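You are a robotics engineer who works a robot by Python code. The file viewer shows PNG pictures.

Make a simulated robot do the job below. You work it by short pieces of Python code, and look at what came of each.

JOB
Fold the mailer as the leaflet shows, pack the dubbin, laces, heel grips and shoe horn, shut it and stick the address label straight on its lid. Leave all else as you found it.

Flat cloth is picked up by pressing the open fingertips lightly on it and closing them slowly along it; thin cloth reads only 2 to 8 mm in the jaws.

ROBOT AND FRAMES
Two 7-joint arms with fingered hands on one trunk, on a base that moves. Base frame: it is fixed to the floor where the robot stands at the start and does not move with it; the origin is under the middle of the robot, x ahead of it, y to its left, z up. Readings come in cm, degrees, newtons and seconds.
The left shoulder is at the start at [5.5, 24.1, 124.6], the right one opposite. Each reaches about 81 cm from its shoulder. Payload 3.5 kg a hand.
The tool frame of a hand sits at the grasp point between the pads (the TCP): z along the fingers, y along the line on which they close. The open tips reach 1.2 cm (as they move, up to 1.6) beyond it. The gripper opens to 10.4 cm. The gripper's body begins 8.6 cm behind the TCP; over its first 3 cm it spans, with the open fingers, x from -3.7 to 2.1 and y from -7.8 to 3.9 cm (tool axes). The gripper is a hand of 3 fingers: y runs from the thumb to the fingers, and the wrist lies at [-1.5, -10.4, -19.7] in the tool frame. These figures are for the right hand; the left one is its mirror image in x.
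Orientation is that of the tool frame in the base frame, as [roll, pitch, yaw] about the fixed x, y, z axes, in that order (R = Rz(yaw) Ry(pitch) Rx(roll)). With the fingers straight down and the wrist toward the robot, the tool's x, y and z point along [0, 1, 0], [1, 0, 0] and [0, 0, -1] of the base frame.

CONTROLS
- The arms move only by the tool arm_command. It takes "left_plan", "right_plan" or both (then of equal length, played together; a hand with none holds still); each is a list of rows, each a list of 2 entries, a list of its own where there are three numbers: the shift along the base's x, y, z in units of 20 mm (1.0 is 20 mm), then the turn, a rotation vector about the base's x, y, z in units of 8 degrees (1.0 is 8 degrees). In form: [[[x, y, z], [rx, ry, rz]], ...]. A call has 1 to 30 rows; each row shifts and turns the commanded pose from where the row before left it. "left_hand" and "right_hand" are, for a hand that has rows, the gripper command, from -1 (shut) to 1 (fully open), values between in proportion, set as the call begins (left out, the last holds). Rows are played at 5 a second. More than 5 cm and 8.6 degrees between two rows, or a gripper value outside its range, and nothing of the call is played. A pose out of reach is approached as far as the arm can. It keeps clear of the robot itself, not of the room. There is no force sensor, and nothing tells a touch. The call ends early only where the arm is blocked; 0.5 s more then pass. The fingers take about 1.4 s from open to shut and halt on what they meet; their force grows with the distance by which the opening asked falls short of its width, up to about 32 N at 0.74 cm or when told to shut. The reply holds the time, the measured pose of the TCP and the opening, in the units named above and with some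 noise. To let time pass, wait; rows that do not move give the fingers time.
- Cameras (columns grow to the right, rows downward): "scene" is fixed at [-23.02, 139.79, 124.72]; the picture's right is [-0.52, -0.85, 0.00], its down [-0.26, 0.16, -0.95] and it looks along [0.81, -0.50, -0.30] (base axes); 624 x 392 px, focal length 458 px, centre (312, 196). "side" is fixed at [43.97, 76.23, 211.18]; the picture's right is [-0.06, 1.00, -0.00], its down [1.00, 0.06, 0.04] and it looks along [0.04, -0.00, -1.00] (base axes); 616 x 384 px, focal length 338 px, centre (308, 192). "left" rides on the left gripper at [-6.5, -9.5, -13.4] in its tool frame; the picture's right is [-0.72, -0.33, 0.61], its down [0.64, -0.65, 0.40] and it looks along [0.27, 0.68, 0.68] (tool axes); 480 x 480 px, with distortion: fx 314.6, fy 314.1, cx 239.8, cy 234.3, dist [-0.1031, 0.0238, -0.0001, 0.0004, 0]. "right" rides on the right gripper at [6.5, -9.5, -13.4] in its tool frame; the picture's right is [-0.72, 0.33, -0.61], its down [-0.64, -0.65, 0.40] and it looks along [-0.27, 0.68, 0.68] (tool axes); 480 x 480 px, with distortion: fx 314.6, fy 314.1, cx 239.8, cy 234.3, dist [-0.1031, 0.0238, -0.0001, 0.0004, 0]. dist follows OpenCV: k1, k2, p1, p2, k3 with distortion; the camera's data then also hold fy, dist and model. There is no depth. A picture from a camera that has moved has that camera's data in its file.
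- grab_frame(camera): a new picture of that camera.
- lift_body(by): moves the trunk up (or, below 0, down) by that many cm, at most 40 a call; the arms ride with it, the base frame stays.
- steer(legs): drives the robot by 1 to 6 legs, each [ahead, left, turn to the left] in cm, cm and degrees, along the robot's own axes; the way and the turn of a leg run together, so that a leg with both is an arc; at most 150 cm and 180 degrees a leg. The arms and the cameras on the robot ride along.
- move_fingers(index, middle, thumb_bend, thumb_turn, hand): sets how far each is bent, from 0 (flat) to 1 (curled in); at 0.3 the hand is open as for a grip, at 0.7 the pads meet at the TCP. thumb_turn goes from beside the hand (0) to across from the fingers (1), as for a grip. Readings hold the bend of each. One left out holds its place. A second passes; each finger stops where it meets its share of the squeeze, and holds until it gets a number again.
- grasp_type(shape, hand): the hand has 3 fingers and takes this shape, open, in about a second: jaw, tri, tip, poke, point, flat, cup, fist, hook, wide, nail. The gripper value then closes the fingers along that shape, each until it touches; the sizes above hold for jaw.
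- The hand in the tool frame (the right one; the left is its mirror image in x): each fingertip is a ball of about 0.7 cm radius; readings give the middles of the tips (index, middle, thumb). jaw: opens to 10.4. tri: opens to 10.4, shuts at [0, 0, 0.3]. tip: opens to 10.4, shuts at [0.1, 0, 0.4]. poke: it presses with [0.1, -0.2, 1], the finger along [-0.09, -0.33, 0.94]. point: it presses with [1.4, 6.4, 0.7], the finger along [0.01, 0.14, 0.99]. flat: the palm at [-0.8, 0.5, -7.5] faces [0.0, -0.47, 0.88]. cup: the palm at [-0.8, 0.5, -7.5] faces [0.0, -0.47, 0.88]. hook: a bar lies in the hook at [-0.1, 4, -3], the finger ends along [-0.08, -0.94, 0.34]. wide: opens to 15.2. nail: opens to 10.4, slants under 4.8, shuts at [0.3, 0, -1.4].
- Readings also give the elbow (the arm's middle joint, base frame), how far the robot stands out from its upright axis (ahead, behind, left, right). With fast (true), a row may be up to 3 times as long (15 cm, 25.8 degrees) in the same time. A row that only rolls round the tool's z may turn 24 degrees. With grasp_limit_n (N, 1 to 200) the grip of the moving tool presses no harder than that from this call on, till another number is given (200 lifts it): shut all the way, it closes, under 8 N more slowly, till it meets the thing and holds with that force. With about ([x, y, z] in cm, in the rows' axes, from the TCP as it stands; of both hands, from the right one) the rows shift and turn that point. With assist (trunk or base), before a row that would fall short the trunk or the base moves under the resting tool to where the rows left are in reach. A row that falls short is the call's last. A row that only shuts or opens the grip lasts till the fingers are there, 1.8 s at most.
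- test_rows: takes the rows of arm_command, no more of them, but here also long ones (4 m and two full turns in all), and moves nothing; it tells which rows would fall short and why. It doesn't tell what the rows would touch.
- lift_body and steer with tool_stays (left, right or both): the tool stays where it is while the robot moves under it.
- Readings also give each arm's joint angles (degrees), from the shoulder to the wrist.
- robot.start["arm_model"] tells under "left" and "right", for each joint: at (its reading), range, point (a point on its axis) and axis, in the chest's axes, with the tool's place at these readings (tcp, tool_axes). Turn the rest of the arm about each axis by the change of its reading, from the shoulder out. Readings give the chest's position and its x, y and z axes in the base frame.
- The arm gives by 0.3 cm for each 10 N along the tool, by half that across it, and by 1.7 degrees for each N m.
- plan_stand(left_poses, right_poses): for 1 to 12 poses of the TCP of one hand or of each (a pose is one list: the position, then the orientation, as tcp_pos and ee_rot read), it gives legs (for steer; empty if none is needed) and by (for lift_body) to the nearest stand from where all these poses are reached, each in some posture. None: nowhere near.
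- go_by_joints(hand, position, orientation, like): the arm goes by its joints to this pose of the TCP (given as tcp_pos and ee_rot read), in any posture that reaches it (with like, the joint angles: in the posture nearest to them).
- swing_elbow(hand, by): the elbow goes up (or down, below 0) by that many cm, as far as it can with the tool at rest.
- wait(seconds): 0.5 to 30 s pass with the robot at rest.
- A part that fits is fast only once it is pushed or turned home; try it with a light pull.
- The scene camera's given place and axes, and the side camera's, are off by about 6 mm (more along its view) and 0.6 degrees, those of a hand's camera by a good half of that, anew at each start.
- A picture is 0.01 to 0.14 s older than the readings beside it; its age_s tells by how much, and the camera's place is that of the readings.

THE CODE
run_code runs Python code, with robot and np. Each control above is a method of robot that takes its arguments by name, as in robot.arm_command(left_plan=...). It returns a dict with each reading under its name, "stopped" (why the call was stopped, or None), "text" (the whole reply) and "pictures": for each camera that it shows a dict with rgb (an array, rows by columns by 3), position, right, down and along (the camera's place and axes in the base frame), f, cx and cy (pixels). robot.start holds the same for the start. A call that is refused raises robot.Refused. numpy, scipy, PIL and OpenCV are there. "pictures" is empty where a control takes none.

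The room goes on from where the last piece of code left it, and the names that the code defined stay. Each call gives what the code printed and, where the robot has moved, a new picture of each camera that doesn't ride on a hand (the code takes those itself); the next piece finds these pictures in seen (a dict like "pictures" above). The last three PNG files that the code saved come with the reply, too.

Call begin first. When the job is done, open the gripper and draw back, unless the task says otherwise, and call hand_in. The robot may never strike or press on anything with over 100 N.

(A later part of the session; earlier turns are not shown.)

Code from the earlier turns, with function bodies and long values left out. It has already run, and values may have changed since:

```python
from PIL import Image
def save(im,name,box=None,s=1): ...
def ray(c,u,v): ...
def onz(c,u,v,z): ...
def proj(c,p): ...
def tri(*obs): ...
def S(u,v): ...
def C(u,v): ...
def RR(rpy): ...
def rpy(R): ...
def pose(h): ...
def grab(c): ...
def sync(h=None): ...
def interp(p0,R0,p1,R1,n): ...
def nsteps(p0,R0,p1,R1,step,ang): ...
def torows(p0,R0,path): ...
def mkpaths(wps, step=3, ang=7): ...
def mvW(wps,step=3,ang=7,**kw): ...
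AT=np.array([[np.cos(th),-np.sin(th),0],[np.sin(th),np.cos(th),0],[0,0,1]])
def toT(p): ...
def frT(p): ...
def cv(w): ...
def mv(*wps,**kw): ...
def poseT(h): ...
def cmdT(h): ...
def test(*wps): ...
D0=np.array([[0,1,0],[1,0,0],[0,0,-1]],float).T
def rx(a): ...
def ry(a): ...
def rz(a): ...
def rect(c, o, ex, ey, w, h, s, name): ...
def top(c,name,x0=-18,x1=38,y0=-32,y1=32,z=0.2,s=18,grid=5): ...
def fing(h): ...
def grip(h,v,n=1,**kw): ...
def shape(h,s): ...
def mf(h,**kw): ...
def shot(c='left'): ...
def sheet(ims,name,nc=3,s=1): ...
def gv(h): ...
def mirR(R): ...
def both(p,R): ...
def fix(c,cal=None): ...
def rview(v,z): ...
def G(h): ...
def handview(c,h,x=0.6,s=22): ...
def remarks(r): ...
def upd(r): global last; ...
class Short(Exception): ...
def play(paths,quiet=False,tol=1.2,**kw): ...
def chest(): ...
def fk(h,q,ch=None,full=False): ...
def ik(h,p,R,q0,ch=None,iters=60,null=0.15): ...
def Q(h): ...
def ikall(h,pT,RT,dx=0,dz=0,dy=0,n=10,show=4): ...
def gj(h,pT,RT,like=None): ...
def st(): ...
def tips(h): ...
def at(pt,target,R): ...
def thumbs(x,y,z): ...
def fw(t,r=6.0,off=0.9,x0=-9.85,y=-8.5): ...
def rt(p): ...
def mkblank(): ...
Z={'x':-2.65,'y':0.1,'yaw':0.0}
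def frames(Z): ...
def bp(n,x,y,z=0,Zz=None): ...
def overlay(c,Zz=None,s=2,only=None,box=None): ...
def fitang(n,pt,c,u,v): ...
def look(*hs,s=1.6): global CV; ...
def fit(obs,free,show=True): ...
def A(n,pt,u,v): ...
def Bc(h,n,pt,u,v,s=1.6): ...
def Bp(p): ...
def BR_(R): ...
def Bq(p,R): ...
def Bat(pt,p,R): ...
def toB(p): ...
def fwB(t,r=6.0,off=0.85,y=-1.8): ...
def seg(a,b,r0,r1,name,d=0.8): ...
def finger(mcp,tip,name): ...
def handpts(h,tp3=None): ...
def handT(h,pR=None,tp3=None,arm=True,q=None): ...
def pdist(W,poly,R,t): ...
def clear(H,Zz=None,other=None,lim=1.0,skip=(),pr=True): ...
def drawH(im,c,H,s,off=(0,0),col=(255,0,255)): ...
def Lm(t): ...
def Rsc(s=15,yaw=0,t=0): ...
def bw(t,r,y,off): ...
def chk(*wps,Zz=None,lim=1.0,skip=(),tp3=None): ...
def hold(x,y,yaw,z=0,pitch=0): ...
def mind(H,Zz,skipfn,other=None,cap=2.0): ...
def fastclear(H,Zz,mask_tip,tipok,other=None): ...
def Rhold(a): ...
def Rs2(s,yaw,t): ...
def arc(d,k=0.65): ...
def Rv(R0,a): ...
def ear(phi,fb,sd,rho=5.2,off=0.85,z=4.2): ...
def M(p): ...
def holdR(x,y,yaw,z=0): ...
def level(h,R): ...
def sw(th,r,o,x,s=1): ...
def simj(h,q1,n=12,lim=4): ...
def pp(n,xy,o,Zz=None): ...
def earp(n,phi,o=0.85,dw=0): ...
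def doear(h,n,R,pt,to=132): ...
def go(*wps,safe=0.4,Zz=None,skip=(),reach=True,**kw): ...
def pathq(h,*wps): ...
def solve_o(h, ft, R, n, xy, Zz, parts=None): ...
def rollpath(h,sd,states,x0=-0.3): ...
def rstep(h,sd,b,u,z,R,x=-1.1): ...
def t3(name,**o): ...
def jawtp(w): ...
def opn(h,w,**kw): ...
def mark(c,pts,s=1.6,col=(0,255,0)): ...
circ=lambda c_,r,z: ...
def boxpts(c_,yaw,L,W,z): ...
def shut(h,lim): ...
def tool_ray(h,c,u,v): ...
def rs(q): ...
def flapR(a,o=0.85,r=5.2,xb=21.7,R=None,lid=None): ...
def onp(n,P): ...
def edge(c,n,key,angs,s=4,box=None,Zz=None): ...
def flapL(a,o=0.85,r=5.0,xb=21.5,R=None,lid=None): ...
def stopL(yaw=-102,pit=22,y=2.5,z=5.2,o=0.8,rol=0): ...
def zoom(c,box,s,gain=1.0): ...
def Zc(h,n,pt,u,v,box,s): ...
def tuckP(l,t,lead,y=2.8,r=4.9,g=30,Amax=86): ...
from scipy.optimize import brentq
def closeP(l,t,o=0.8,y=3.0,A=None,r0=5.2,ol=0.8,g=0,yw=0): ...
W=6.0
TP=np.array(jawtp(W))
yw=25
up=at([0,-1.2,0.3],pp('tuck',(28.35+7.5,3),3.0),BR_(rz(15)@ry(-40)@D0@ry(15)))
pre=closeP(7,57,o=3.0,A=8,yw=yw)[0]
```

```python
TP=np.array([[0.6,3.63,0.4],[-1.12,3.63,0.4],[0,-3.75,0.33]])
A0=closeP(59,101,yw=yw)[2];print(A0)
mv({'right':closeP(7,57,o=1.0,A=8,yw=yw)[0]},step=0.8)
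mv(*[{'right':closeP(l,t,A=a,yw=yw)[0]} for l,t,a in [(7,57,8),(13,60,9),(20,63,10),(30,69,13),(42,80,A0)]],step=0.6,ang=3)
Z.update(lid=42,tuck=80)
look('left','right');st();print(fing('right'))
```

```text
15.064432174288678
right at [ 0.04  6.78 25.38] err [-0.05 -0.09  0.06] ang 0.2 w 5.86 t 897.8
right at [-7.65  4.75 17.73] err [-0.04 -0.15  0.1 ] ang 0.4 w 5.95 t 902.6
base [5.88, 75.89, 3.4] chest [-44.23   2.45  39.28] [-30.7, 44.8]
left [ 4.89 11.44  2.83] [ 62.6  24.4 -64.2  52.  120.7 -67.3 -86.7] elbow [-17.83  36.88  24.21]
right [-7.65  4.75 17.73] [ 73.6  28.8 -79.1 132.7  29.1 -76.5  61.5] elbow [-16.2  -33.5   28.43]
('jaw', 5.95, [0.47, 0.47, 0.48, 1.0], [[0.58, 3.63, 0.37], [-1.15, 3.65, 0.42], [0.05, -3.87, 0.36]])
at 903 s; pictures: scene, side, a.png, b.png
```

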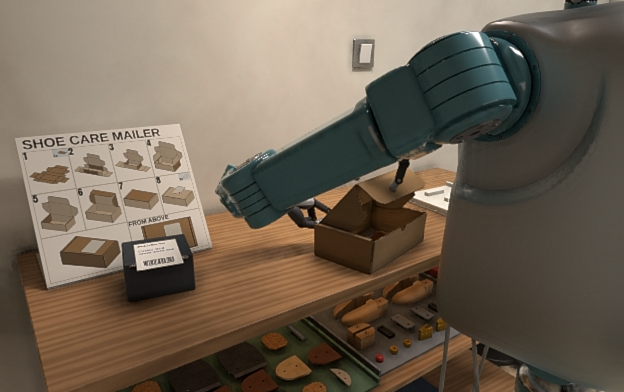

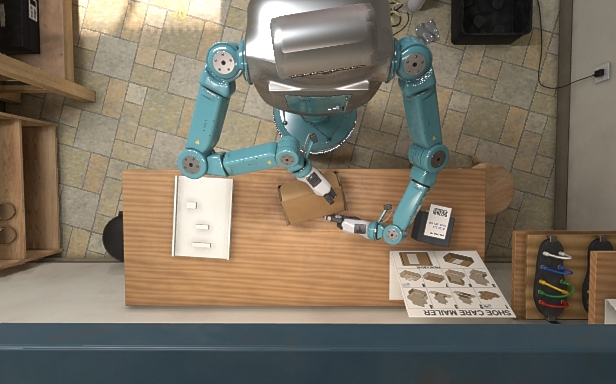

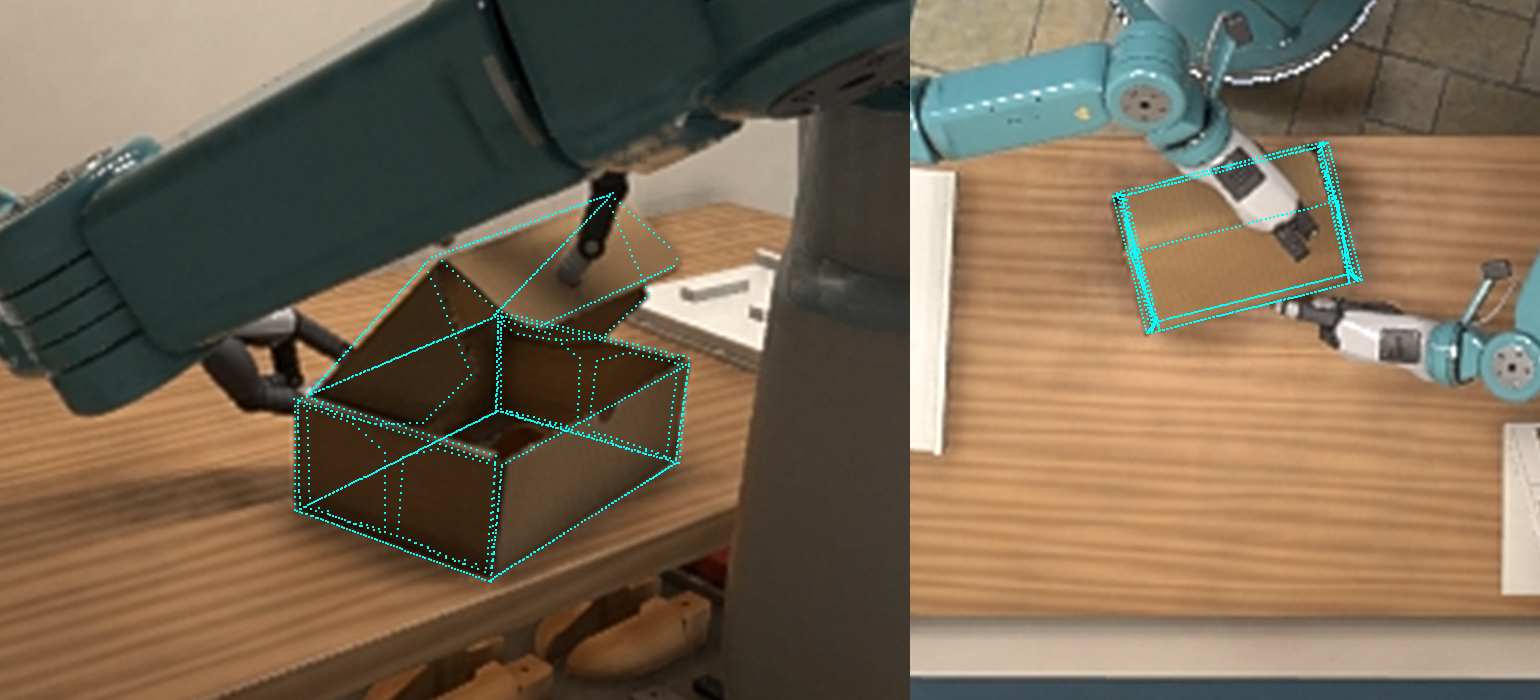

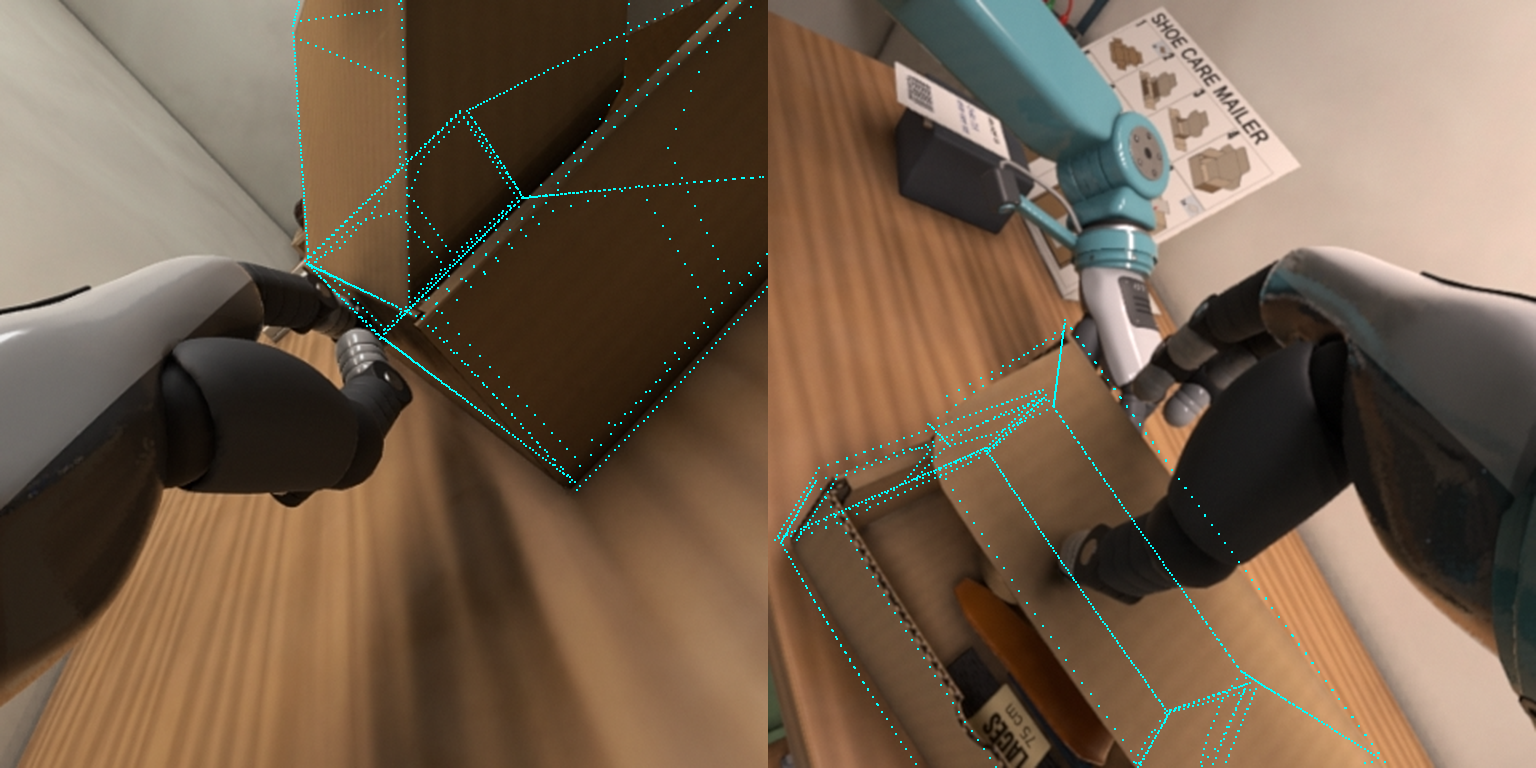

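```python
mv(*[{'right':closeP(l,t,A=A0,yw=yw)[0]} for l,t in [(48,87),(53,94),(57,99.5)]],step=0.45,ang=3)
Z.update(lid=57,tuck=99.5)
look('left','right');st();print(fing('right'))
Image.fromarray(np.hstack([zoom(CV['right'],(0,230,250,480),3,1.4),zoom(CV['scene'],(300,160,440,285),6,1.4)])).save('d.png')
```

```text
right at [-8.43  4.54 13.27] err [-0.24 -0.21  0.1 ] ang 0.5 w 5.9 t 905.5
base [5.88, 75.89, 3.4] chest [-44.23   2.47  39.24] [-30.7, 44.8]
left [ 4.9  11.45  2.86] [ 62.7  24.5 -64.1  52.2 120.7 -67.2 -86.5] elbow [-17.83  36.88  24.21]
right [-8.43  4.54 13.27] [ 68.4  29.9 -83.8 131.5  20.8 -72.8  62.6] elbow [-17.79 -33.95  26.36]
('jaw', 5.9, [0.47, 0.47, 0.48, 1.0], [[0.58, 3.79, 0.34], [-1.15, 3.65, 0.42], [0.05, -3.85, 0.33]])
at 905 s; pictures: scene, side, a.png, b.png, d.png
```

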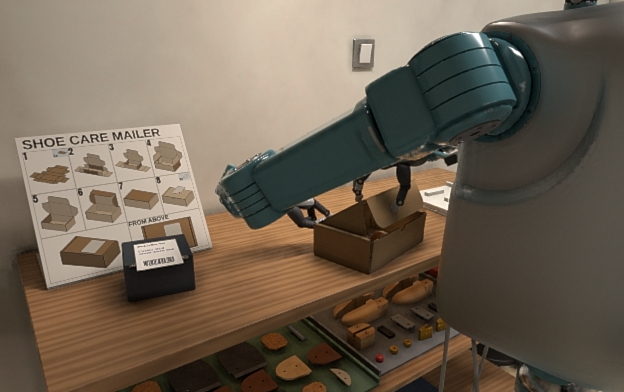

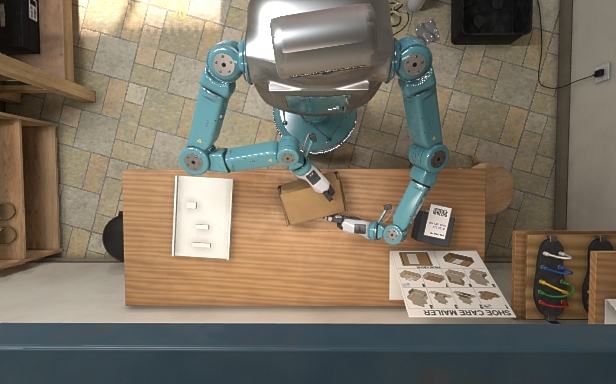

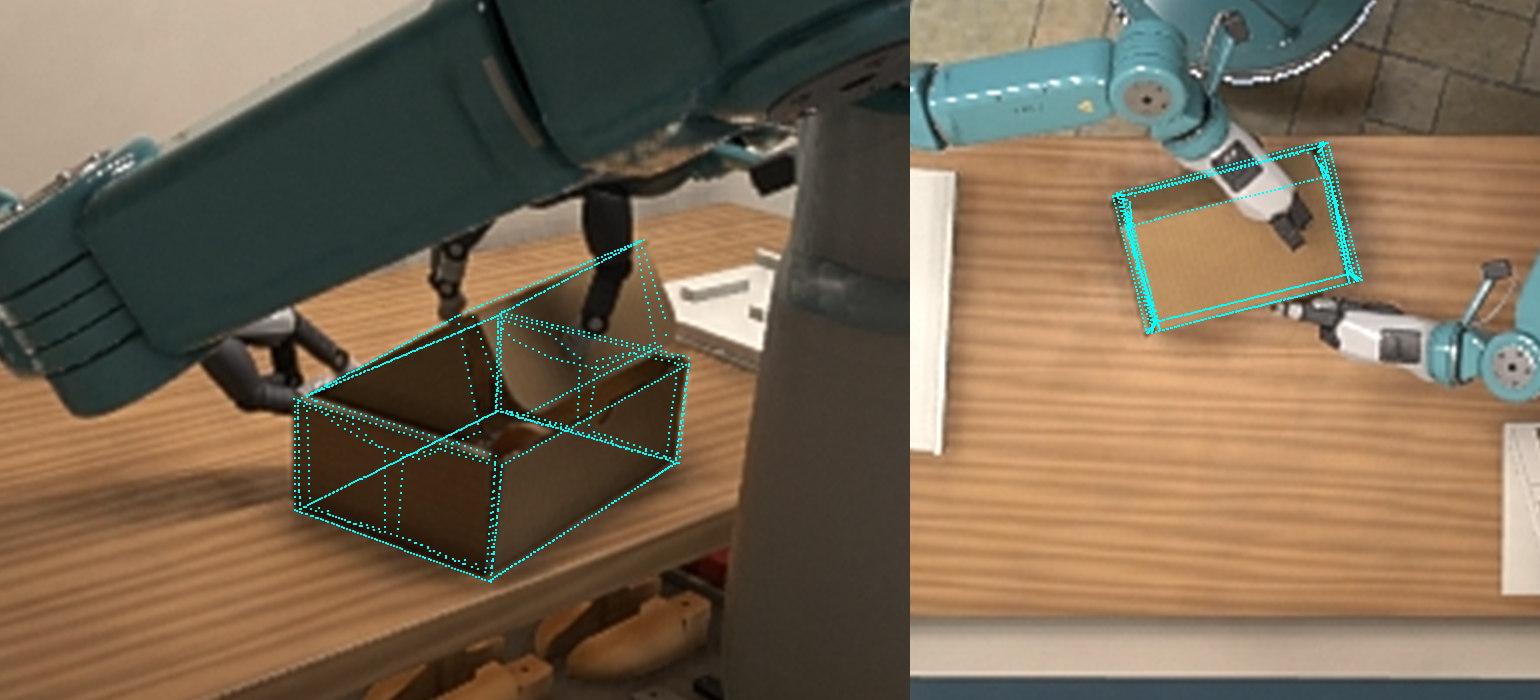

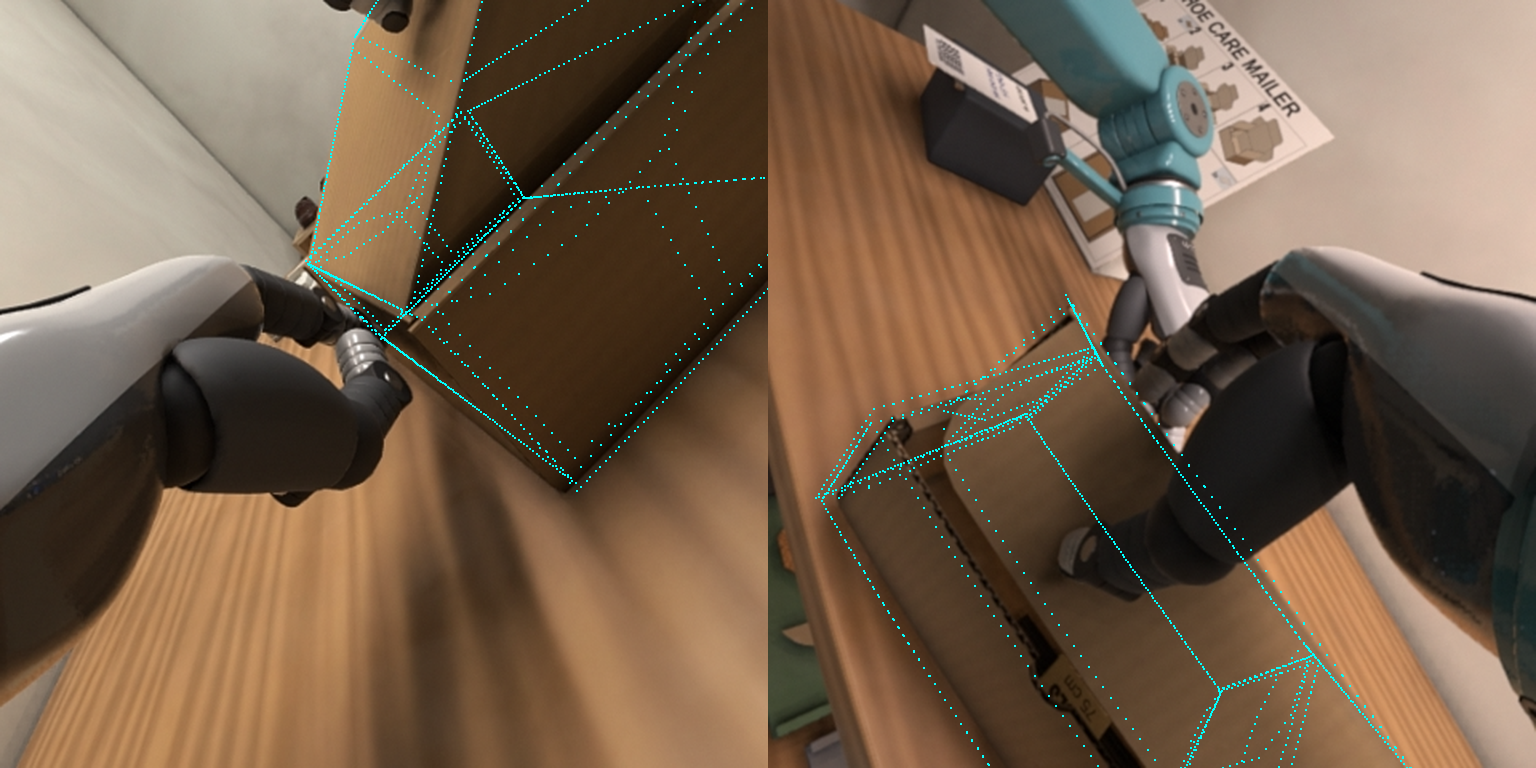

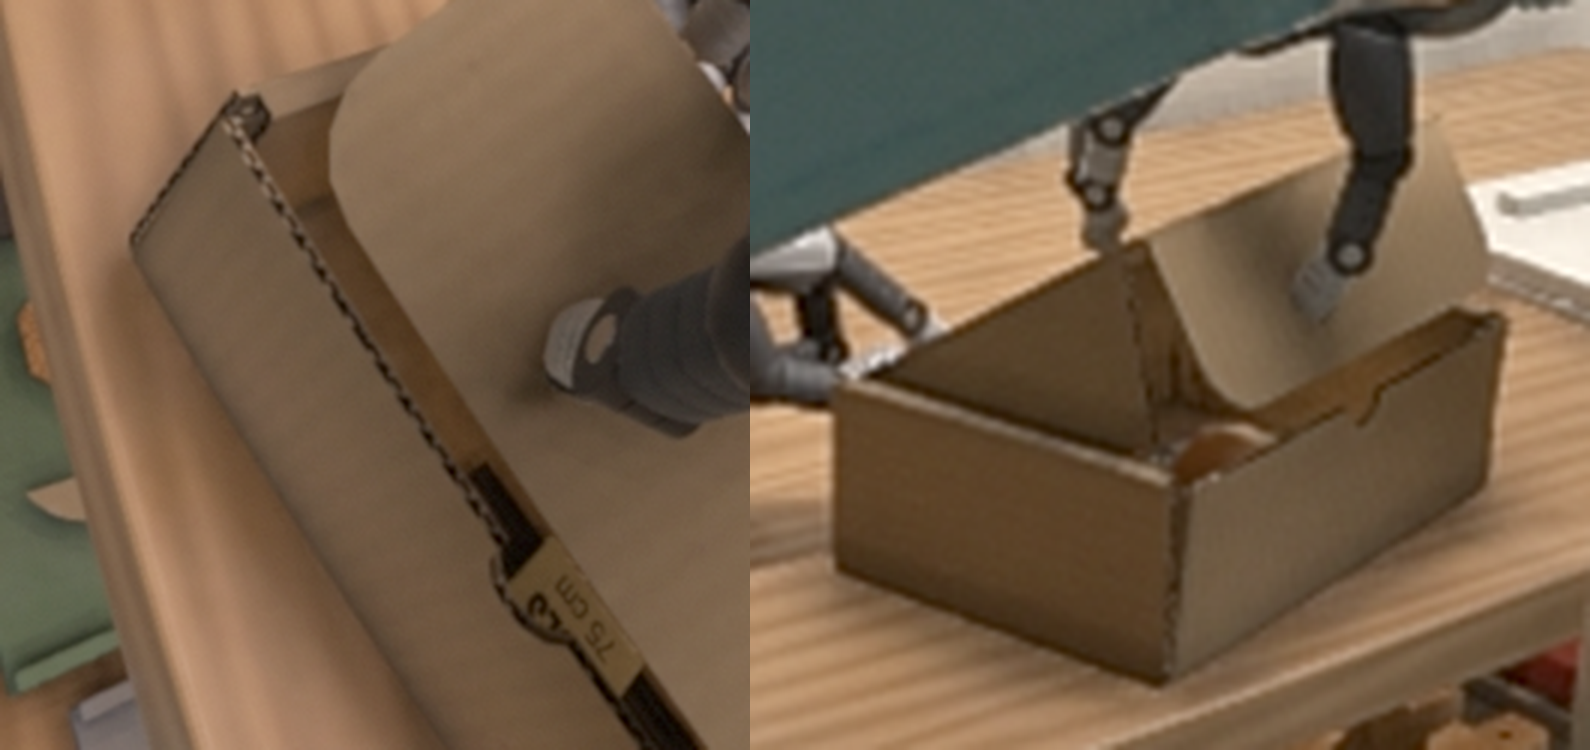

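```python
rb=(0,230);sb=(300-750/6,160)
obs=[Zc('right','F',(-14.35,11),226,120,rb,3),Zc('right','floor',(-7.15,11.25),131,241,rb,3),Zc('right','tuck',(35.05,8),345,222,rb,3),Bc('right','tuck',(28.35,9.65),1074,316),
 Zc('scene','tuck',(35.05,8),1250,408,sb,6),Zc('scene','tuck',(35.05,-8),1462,305,sb,6),Zc('scene','tuck',(28.35,9.65),1145,240,sb,6),Zc('scene','tuck',(28.35,-9.65),1438,120,sb,6),Zc('scene','F',(-14.35,11),1190,487,sb,6),Zc('scene','F',(-14.35,-11),1505,318,sb,6),Zc('scene','floor',(-7.15,11.25),1163,685,sb,6),Zc('scene','floor',(7.15,11.25),835,568,sb,6),Zc('scene','floor',(-7.15,-11.25),1485,487,sb,6),
 Bc('left','floor',(7.15,11.25),567,492),Bc('left','B',(14.45,11),410,329),Bc('left','lid',(28.35,-10.1),354,37)]
fit(obs,['x','y','yaw','pitch','F','B','lid','tuck'])
print('tip',toB(pp('tuck',(35.05,0),0.1)).round(2),'wall top inner',toB(pp('F',(-14.35,0),-0.1)).round(2))
print('thumb',onp('tuck',tips('right')[2]),'fing',onp('lid',tips('right')[0]),onp('lid',tips('right')[1]),'stop',onp('B',tips('left')[0]),onp('B',tips('left')[2]))
look('left','right')
```

```text
{'x': -3.25, 'y': 0.9, 'yaw': 14.3, 'pitch': 0.69, 'F': 85.72, 'B': 90.55, 'lid': 57.07, 'tuck': 96.09} res [1.8 3.4 6.4 4.5 2.3 1.8 0.6 1.5 0.1 0.4 0.2 0.6 0.6 2.2 1.3 6.3]
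tip [-7.61 -0.    8.92] wall top inner [-7.5  -0.    7.33]
thumb [32.27  3.34 -1.32] fing [24.9   6.91 -1.15] [24.31  5.3  -1.38] stop [12.2   3.1  -0.77] [13.8   6.85 -1.36]
at 905 s; pictures: a.png, b.png
```

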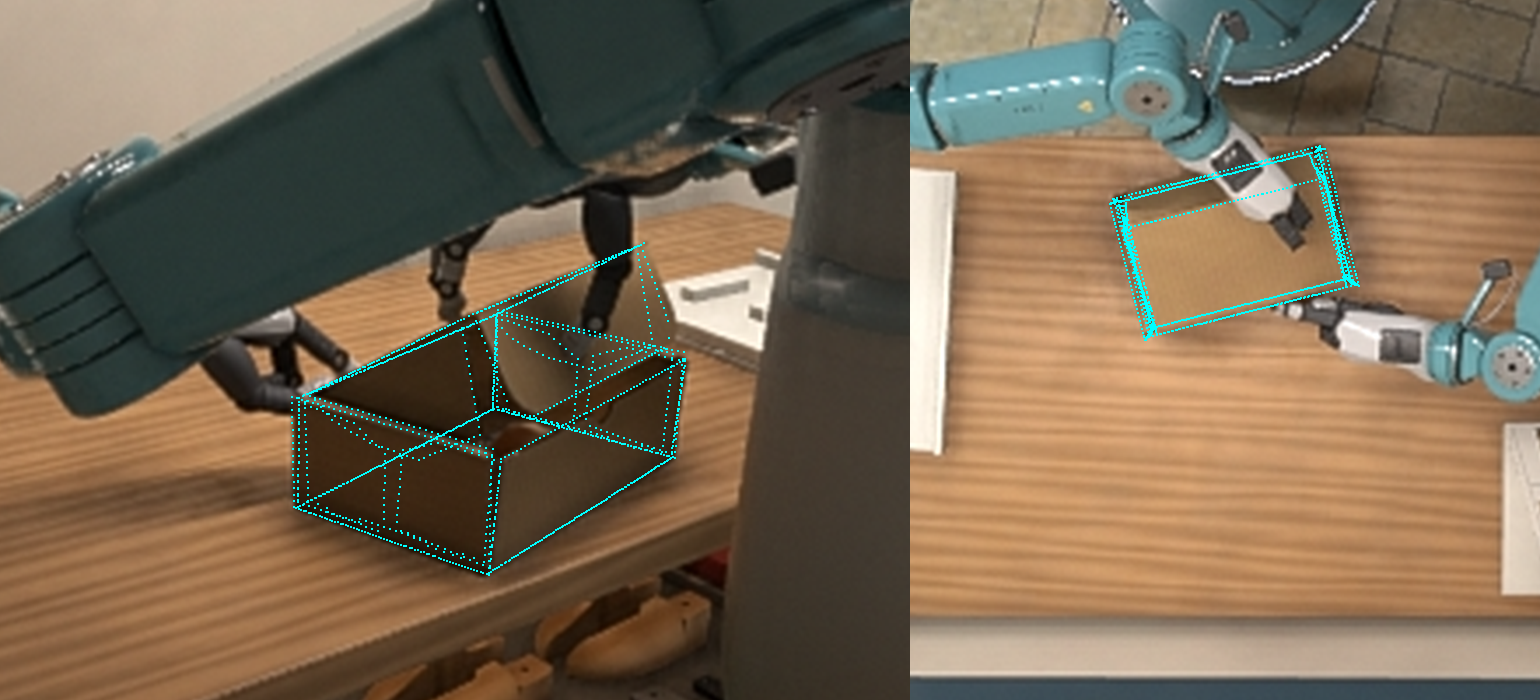

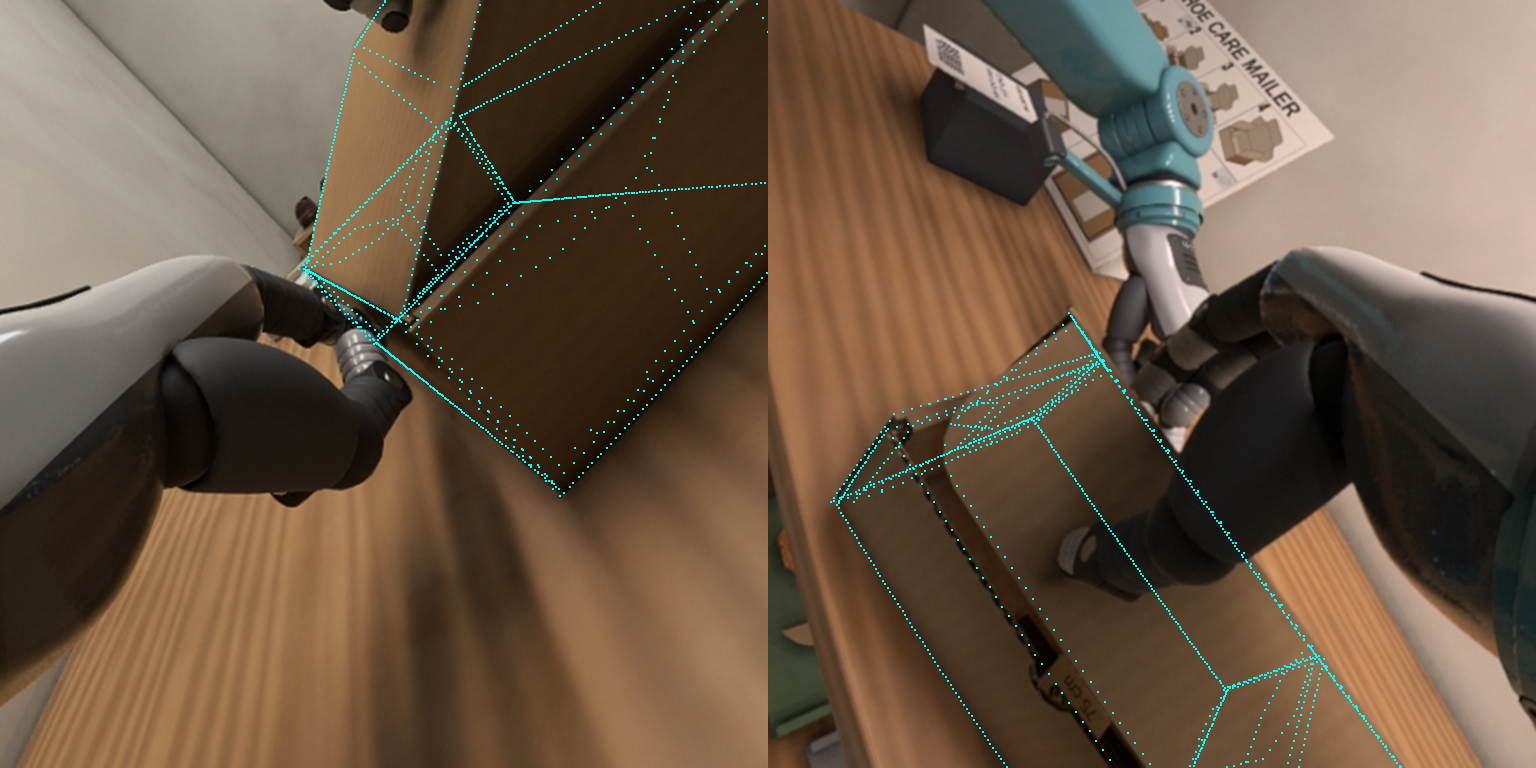

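```python
p,R=cmdT('right');th=p+R@TP[2];tb=onp('tuck',th);fb=onp('lid',p+R@TP[0]);print(tb,fb)
def cp2(l,t):
    r0=tb[0]-28.35+0.7*np.radians(57+96-64)
    return closeP(l,t,o=-tb[2],y=tb[1],r0=r0,ol=-fb[2],yw=yw)
for l,t in [(57.07,96.09),(58,99.5),(60,102),(63,102),(67,101)]:
    pr,Zz,A_,d=cp2(l,t);print(l,t,round(A_,1),pr[0].round(2),toB(pp('tuck',(35.05,0),0.1,Zz)).round(2),toB(pr[0]+pr[1]@TP[2]).round(2))
mv({'right':cp2(58,99.5)[0]},{'right':cp2(60,102)[0]},step=0.3,ang=2)
Z.update(lid=60,tuck=102)
look('left','right');st();print(fing('right'))
Image.fromarray(np.hstack([zoom(CV['right'],(0,230,250,480),3,1.4),zoom(CV['scene'],(300,160,440,285),6,1.4)])).save('d.png')
```

```text
[32.16  3.47 -0.94] [24.66  7.   -1.07]
57.07 96.09 15.2 [-8.2   4.76 13.18] [-7.61 -0.    8.92] [-7.05  3.47 11.88]
58 99.5 15.6 [-8.08  4.79 12.88] [-7.27  0.    8.51] [-6.92  3.47 11.55]
60 102 16.8 [-8.09  4.77 12.42] [-7.03 -0.    7.91] [-6.9   3.47 11.02]
63 102 18.9 [-8.29  4.7  11.84] [-7.05  0.    7.16] [-7.07  3.47 10.31]
67 101 21.8 [-8.58  4.59 11.08] [-7.12 -0.    6.2 ] [-7.3   3.47  9.38]
right at [-8.19  4.55 12.43] err [-0.1  -0.22  0.01] ang 0.4 w 5.91 t 906.8
base [5.88, 75.89, 3.4] chest [-44.22   2.47  39.24] [-30.7, 44.8]
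left [ 5.08 11.46  2.7 ] [ 62.7  24.6 -64.2  52.2 120.6 -67.  -86.4] elbow [-17.83  36.88  24.21]
right [-8.19  4.55 12.43] [ 66.5  30.9 -84.6 131.3  17.1 -70.5  62.6] elbow [-18.22 -34.29  25.37]
('jaw', 5.91, [0.47, 0.47, 0.48, 0.99], [[0.58, 3.79, 0.34], [-1.15, 3.65, 0.42], [0.05, -3.85, 0.33]])
at 907 s; pictures: scene, side, a.png, b.png, d.png
```

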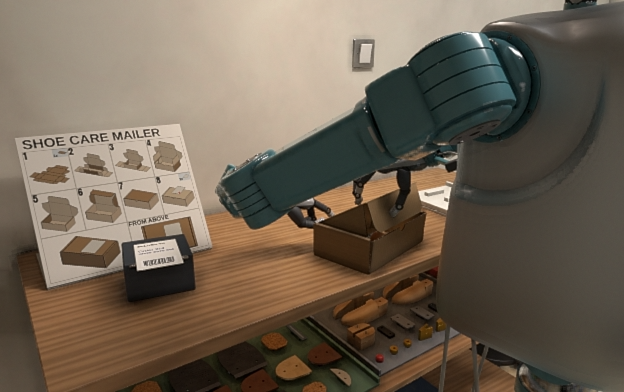

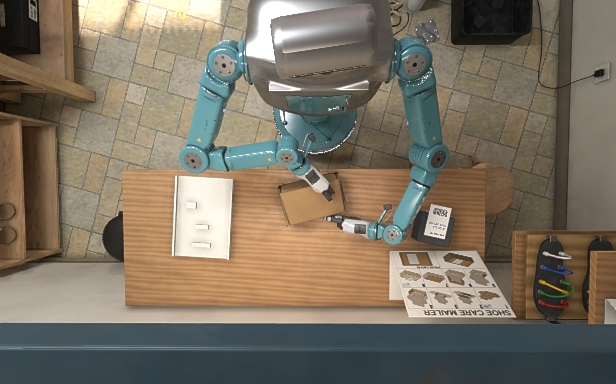

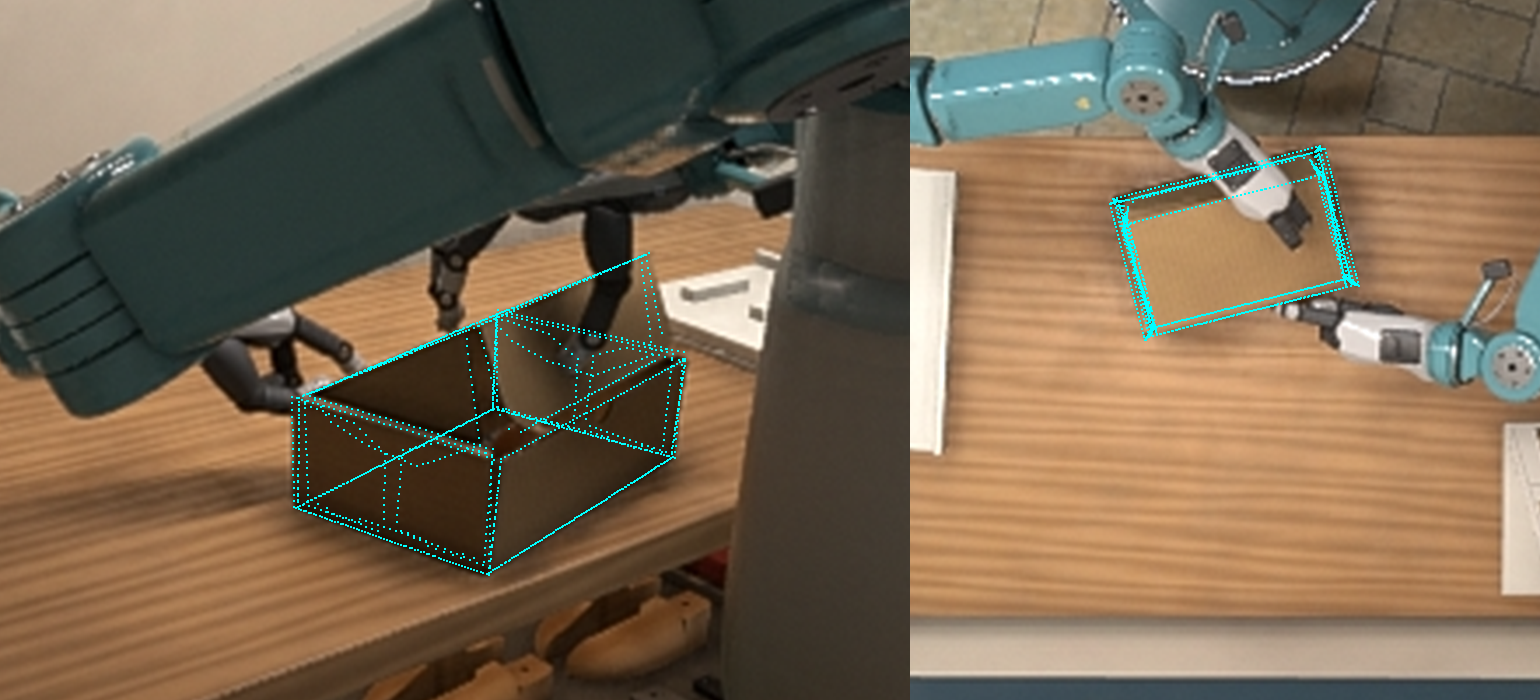

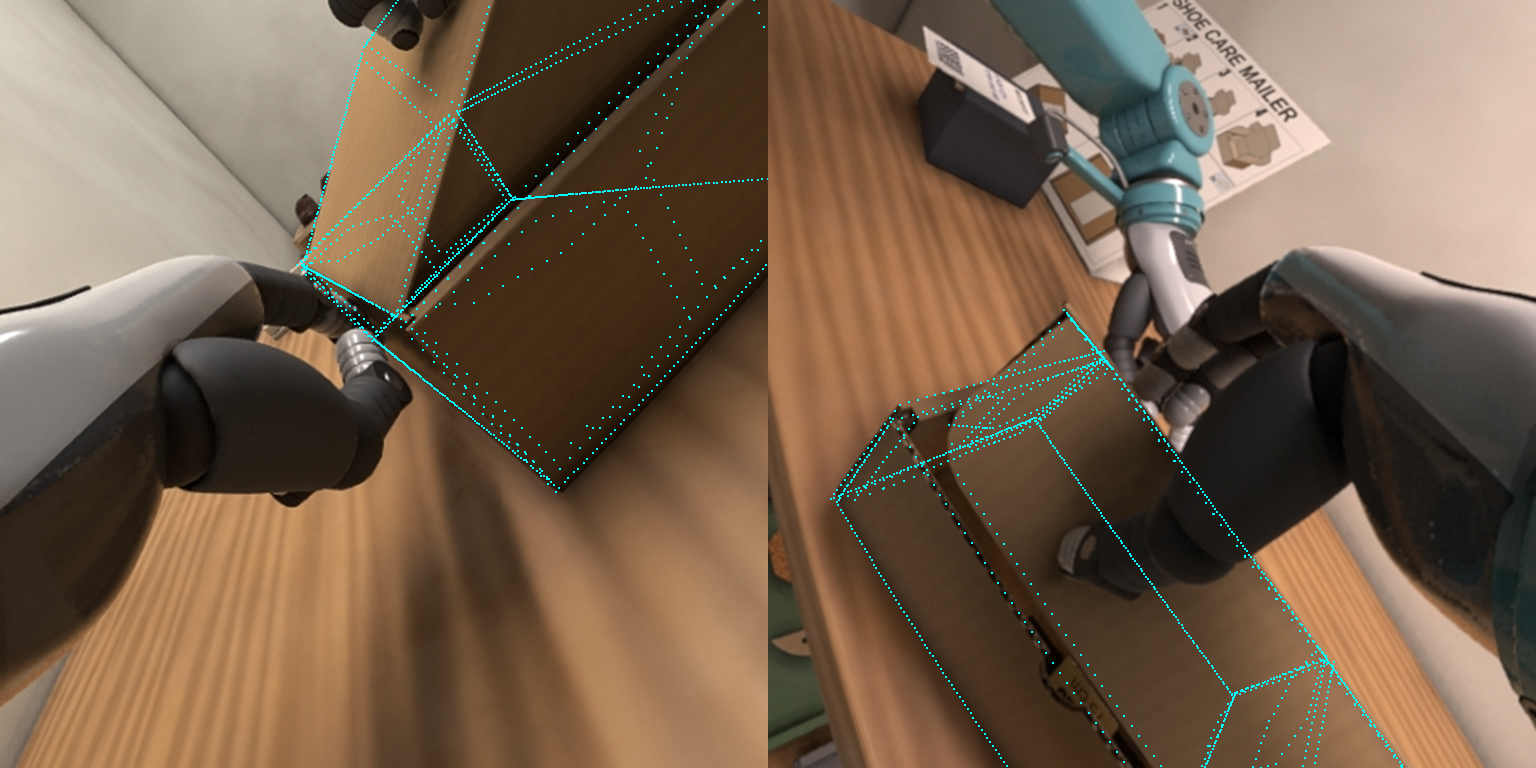

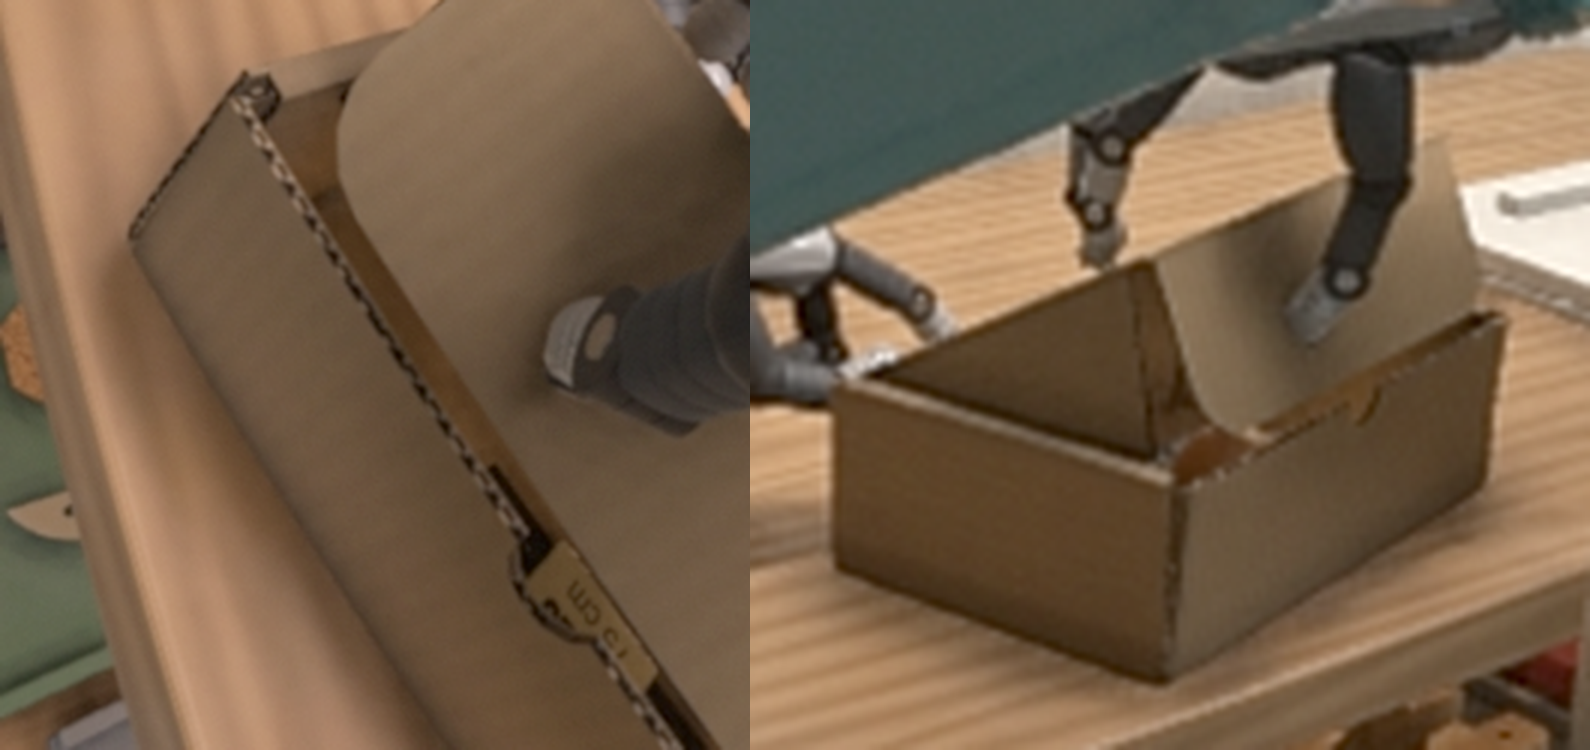

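```python
mv({'right':cp2(62,103)[0]},{'right':cp2(64.5,102.5)[0]},{'right':cp2(67,101)[0]},step=0.3,ang=2)
Z.update(lid=67,tuck=101)
look('left','right');st();print(fing('right'))
Image.fromarray(np.hstack([zoom(CV['right'],(0,230,250,480),3,1.4),zoom(CV['scene'],(300,160,440,285),6,1.4)])).save('d.png')
```

```text
right at [-8.68  4.4  11.09] err [-0.1  -0.19  0.01] ang 0.2 w 5.95 t 908.4
base [5.88, 75.89, 3.4] chest [-44.2    2.46  39.25] [-30.7, 44.8]
left [ 5.11 11.45  2.73] [ 62.7  24.6 -64.1  52.2 120.6 -67.  -86.4] elbow [-18.06  36.68  23.93]
right [-8.68  4.4  11.09] [ 61.8  33.  -87.3 132.4   5.1 -66.7  65.7] elbow [-20.13 -35.43  23.81]
('jaw', 5.95, [0.47, 0.47, 0.47, 1.0], [[0.58, 3.79, 0.34], [-1.15, 3.65, 0.42], [-0.06, -3.76, 0.23]])
at 908 s; pictures: scene, side, a.png, b.png, d.png
```

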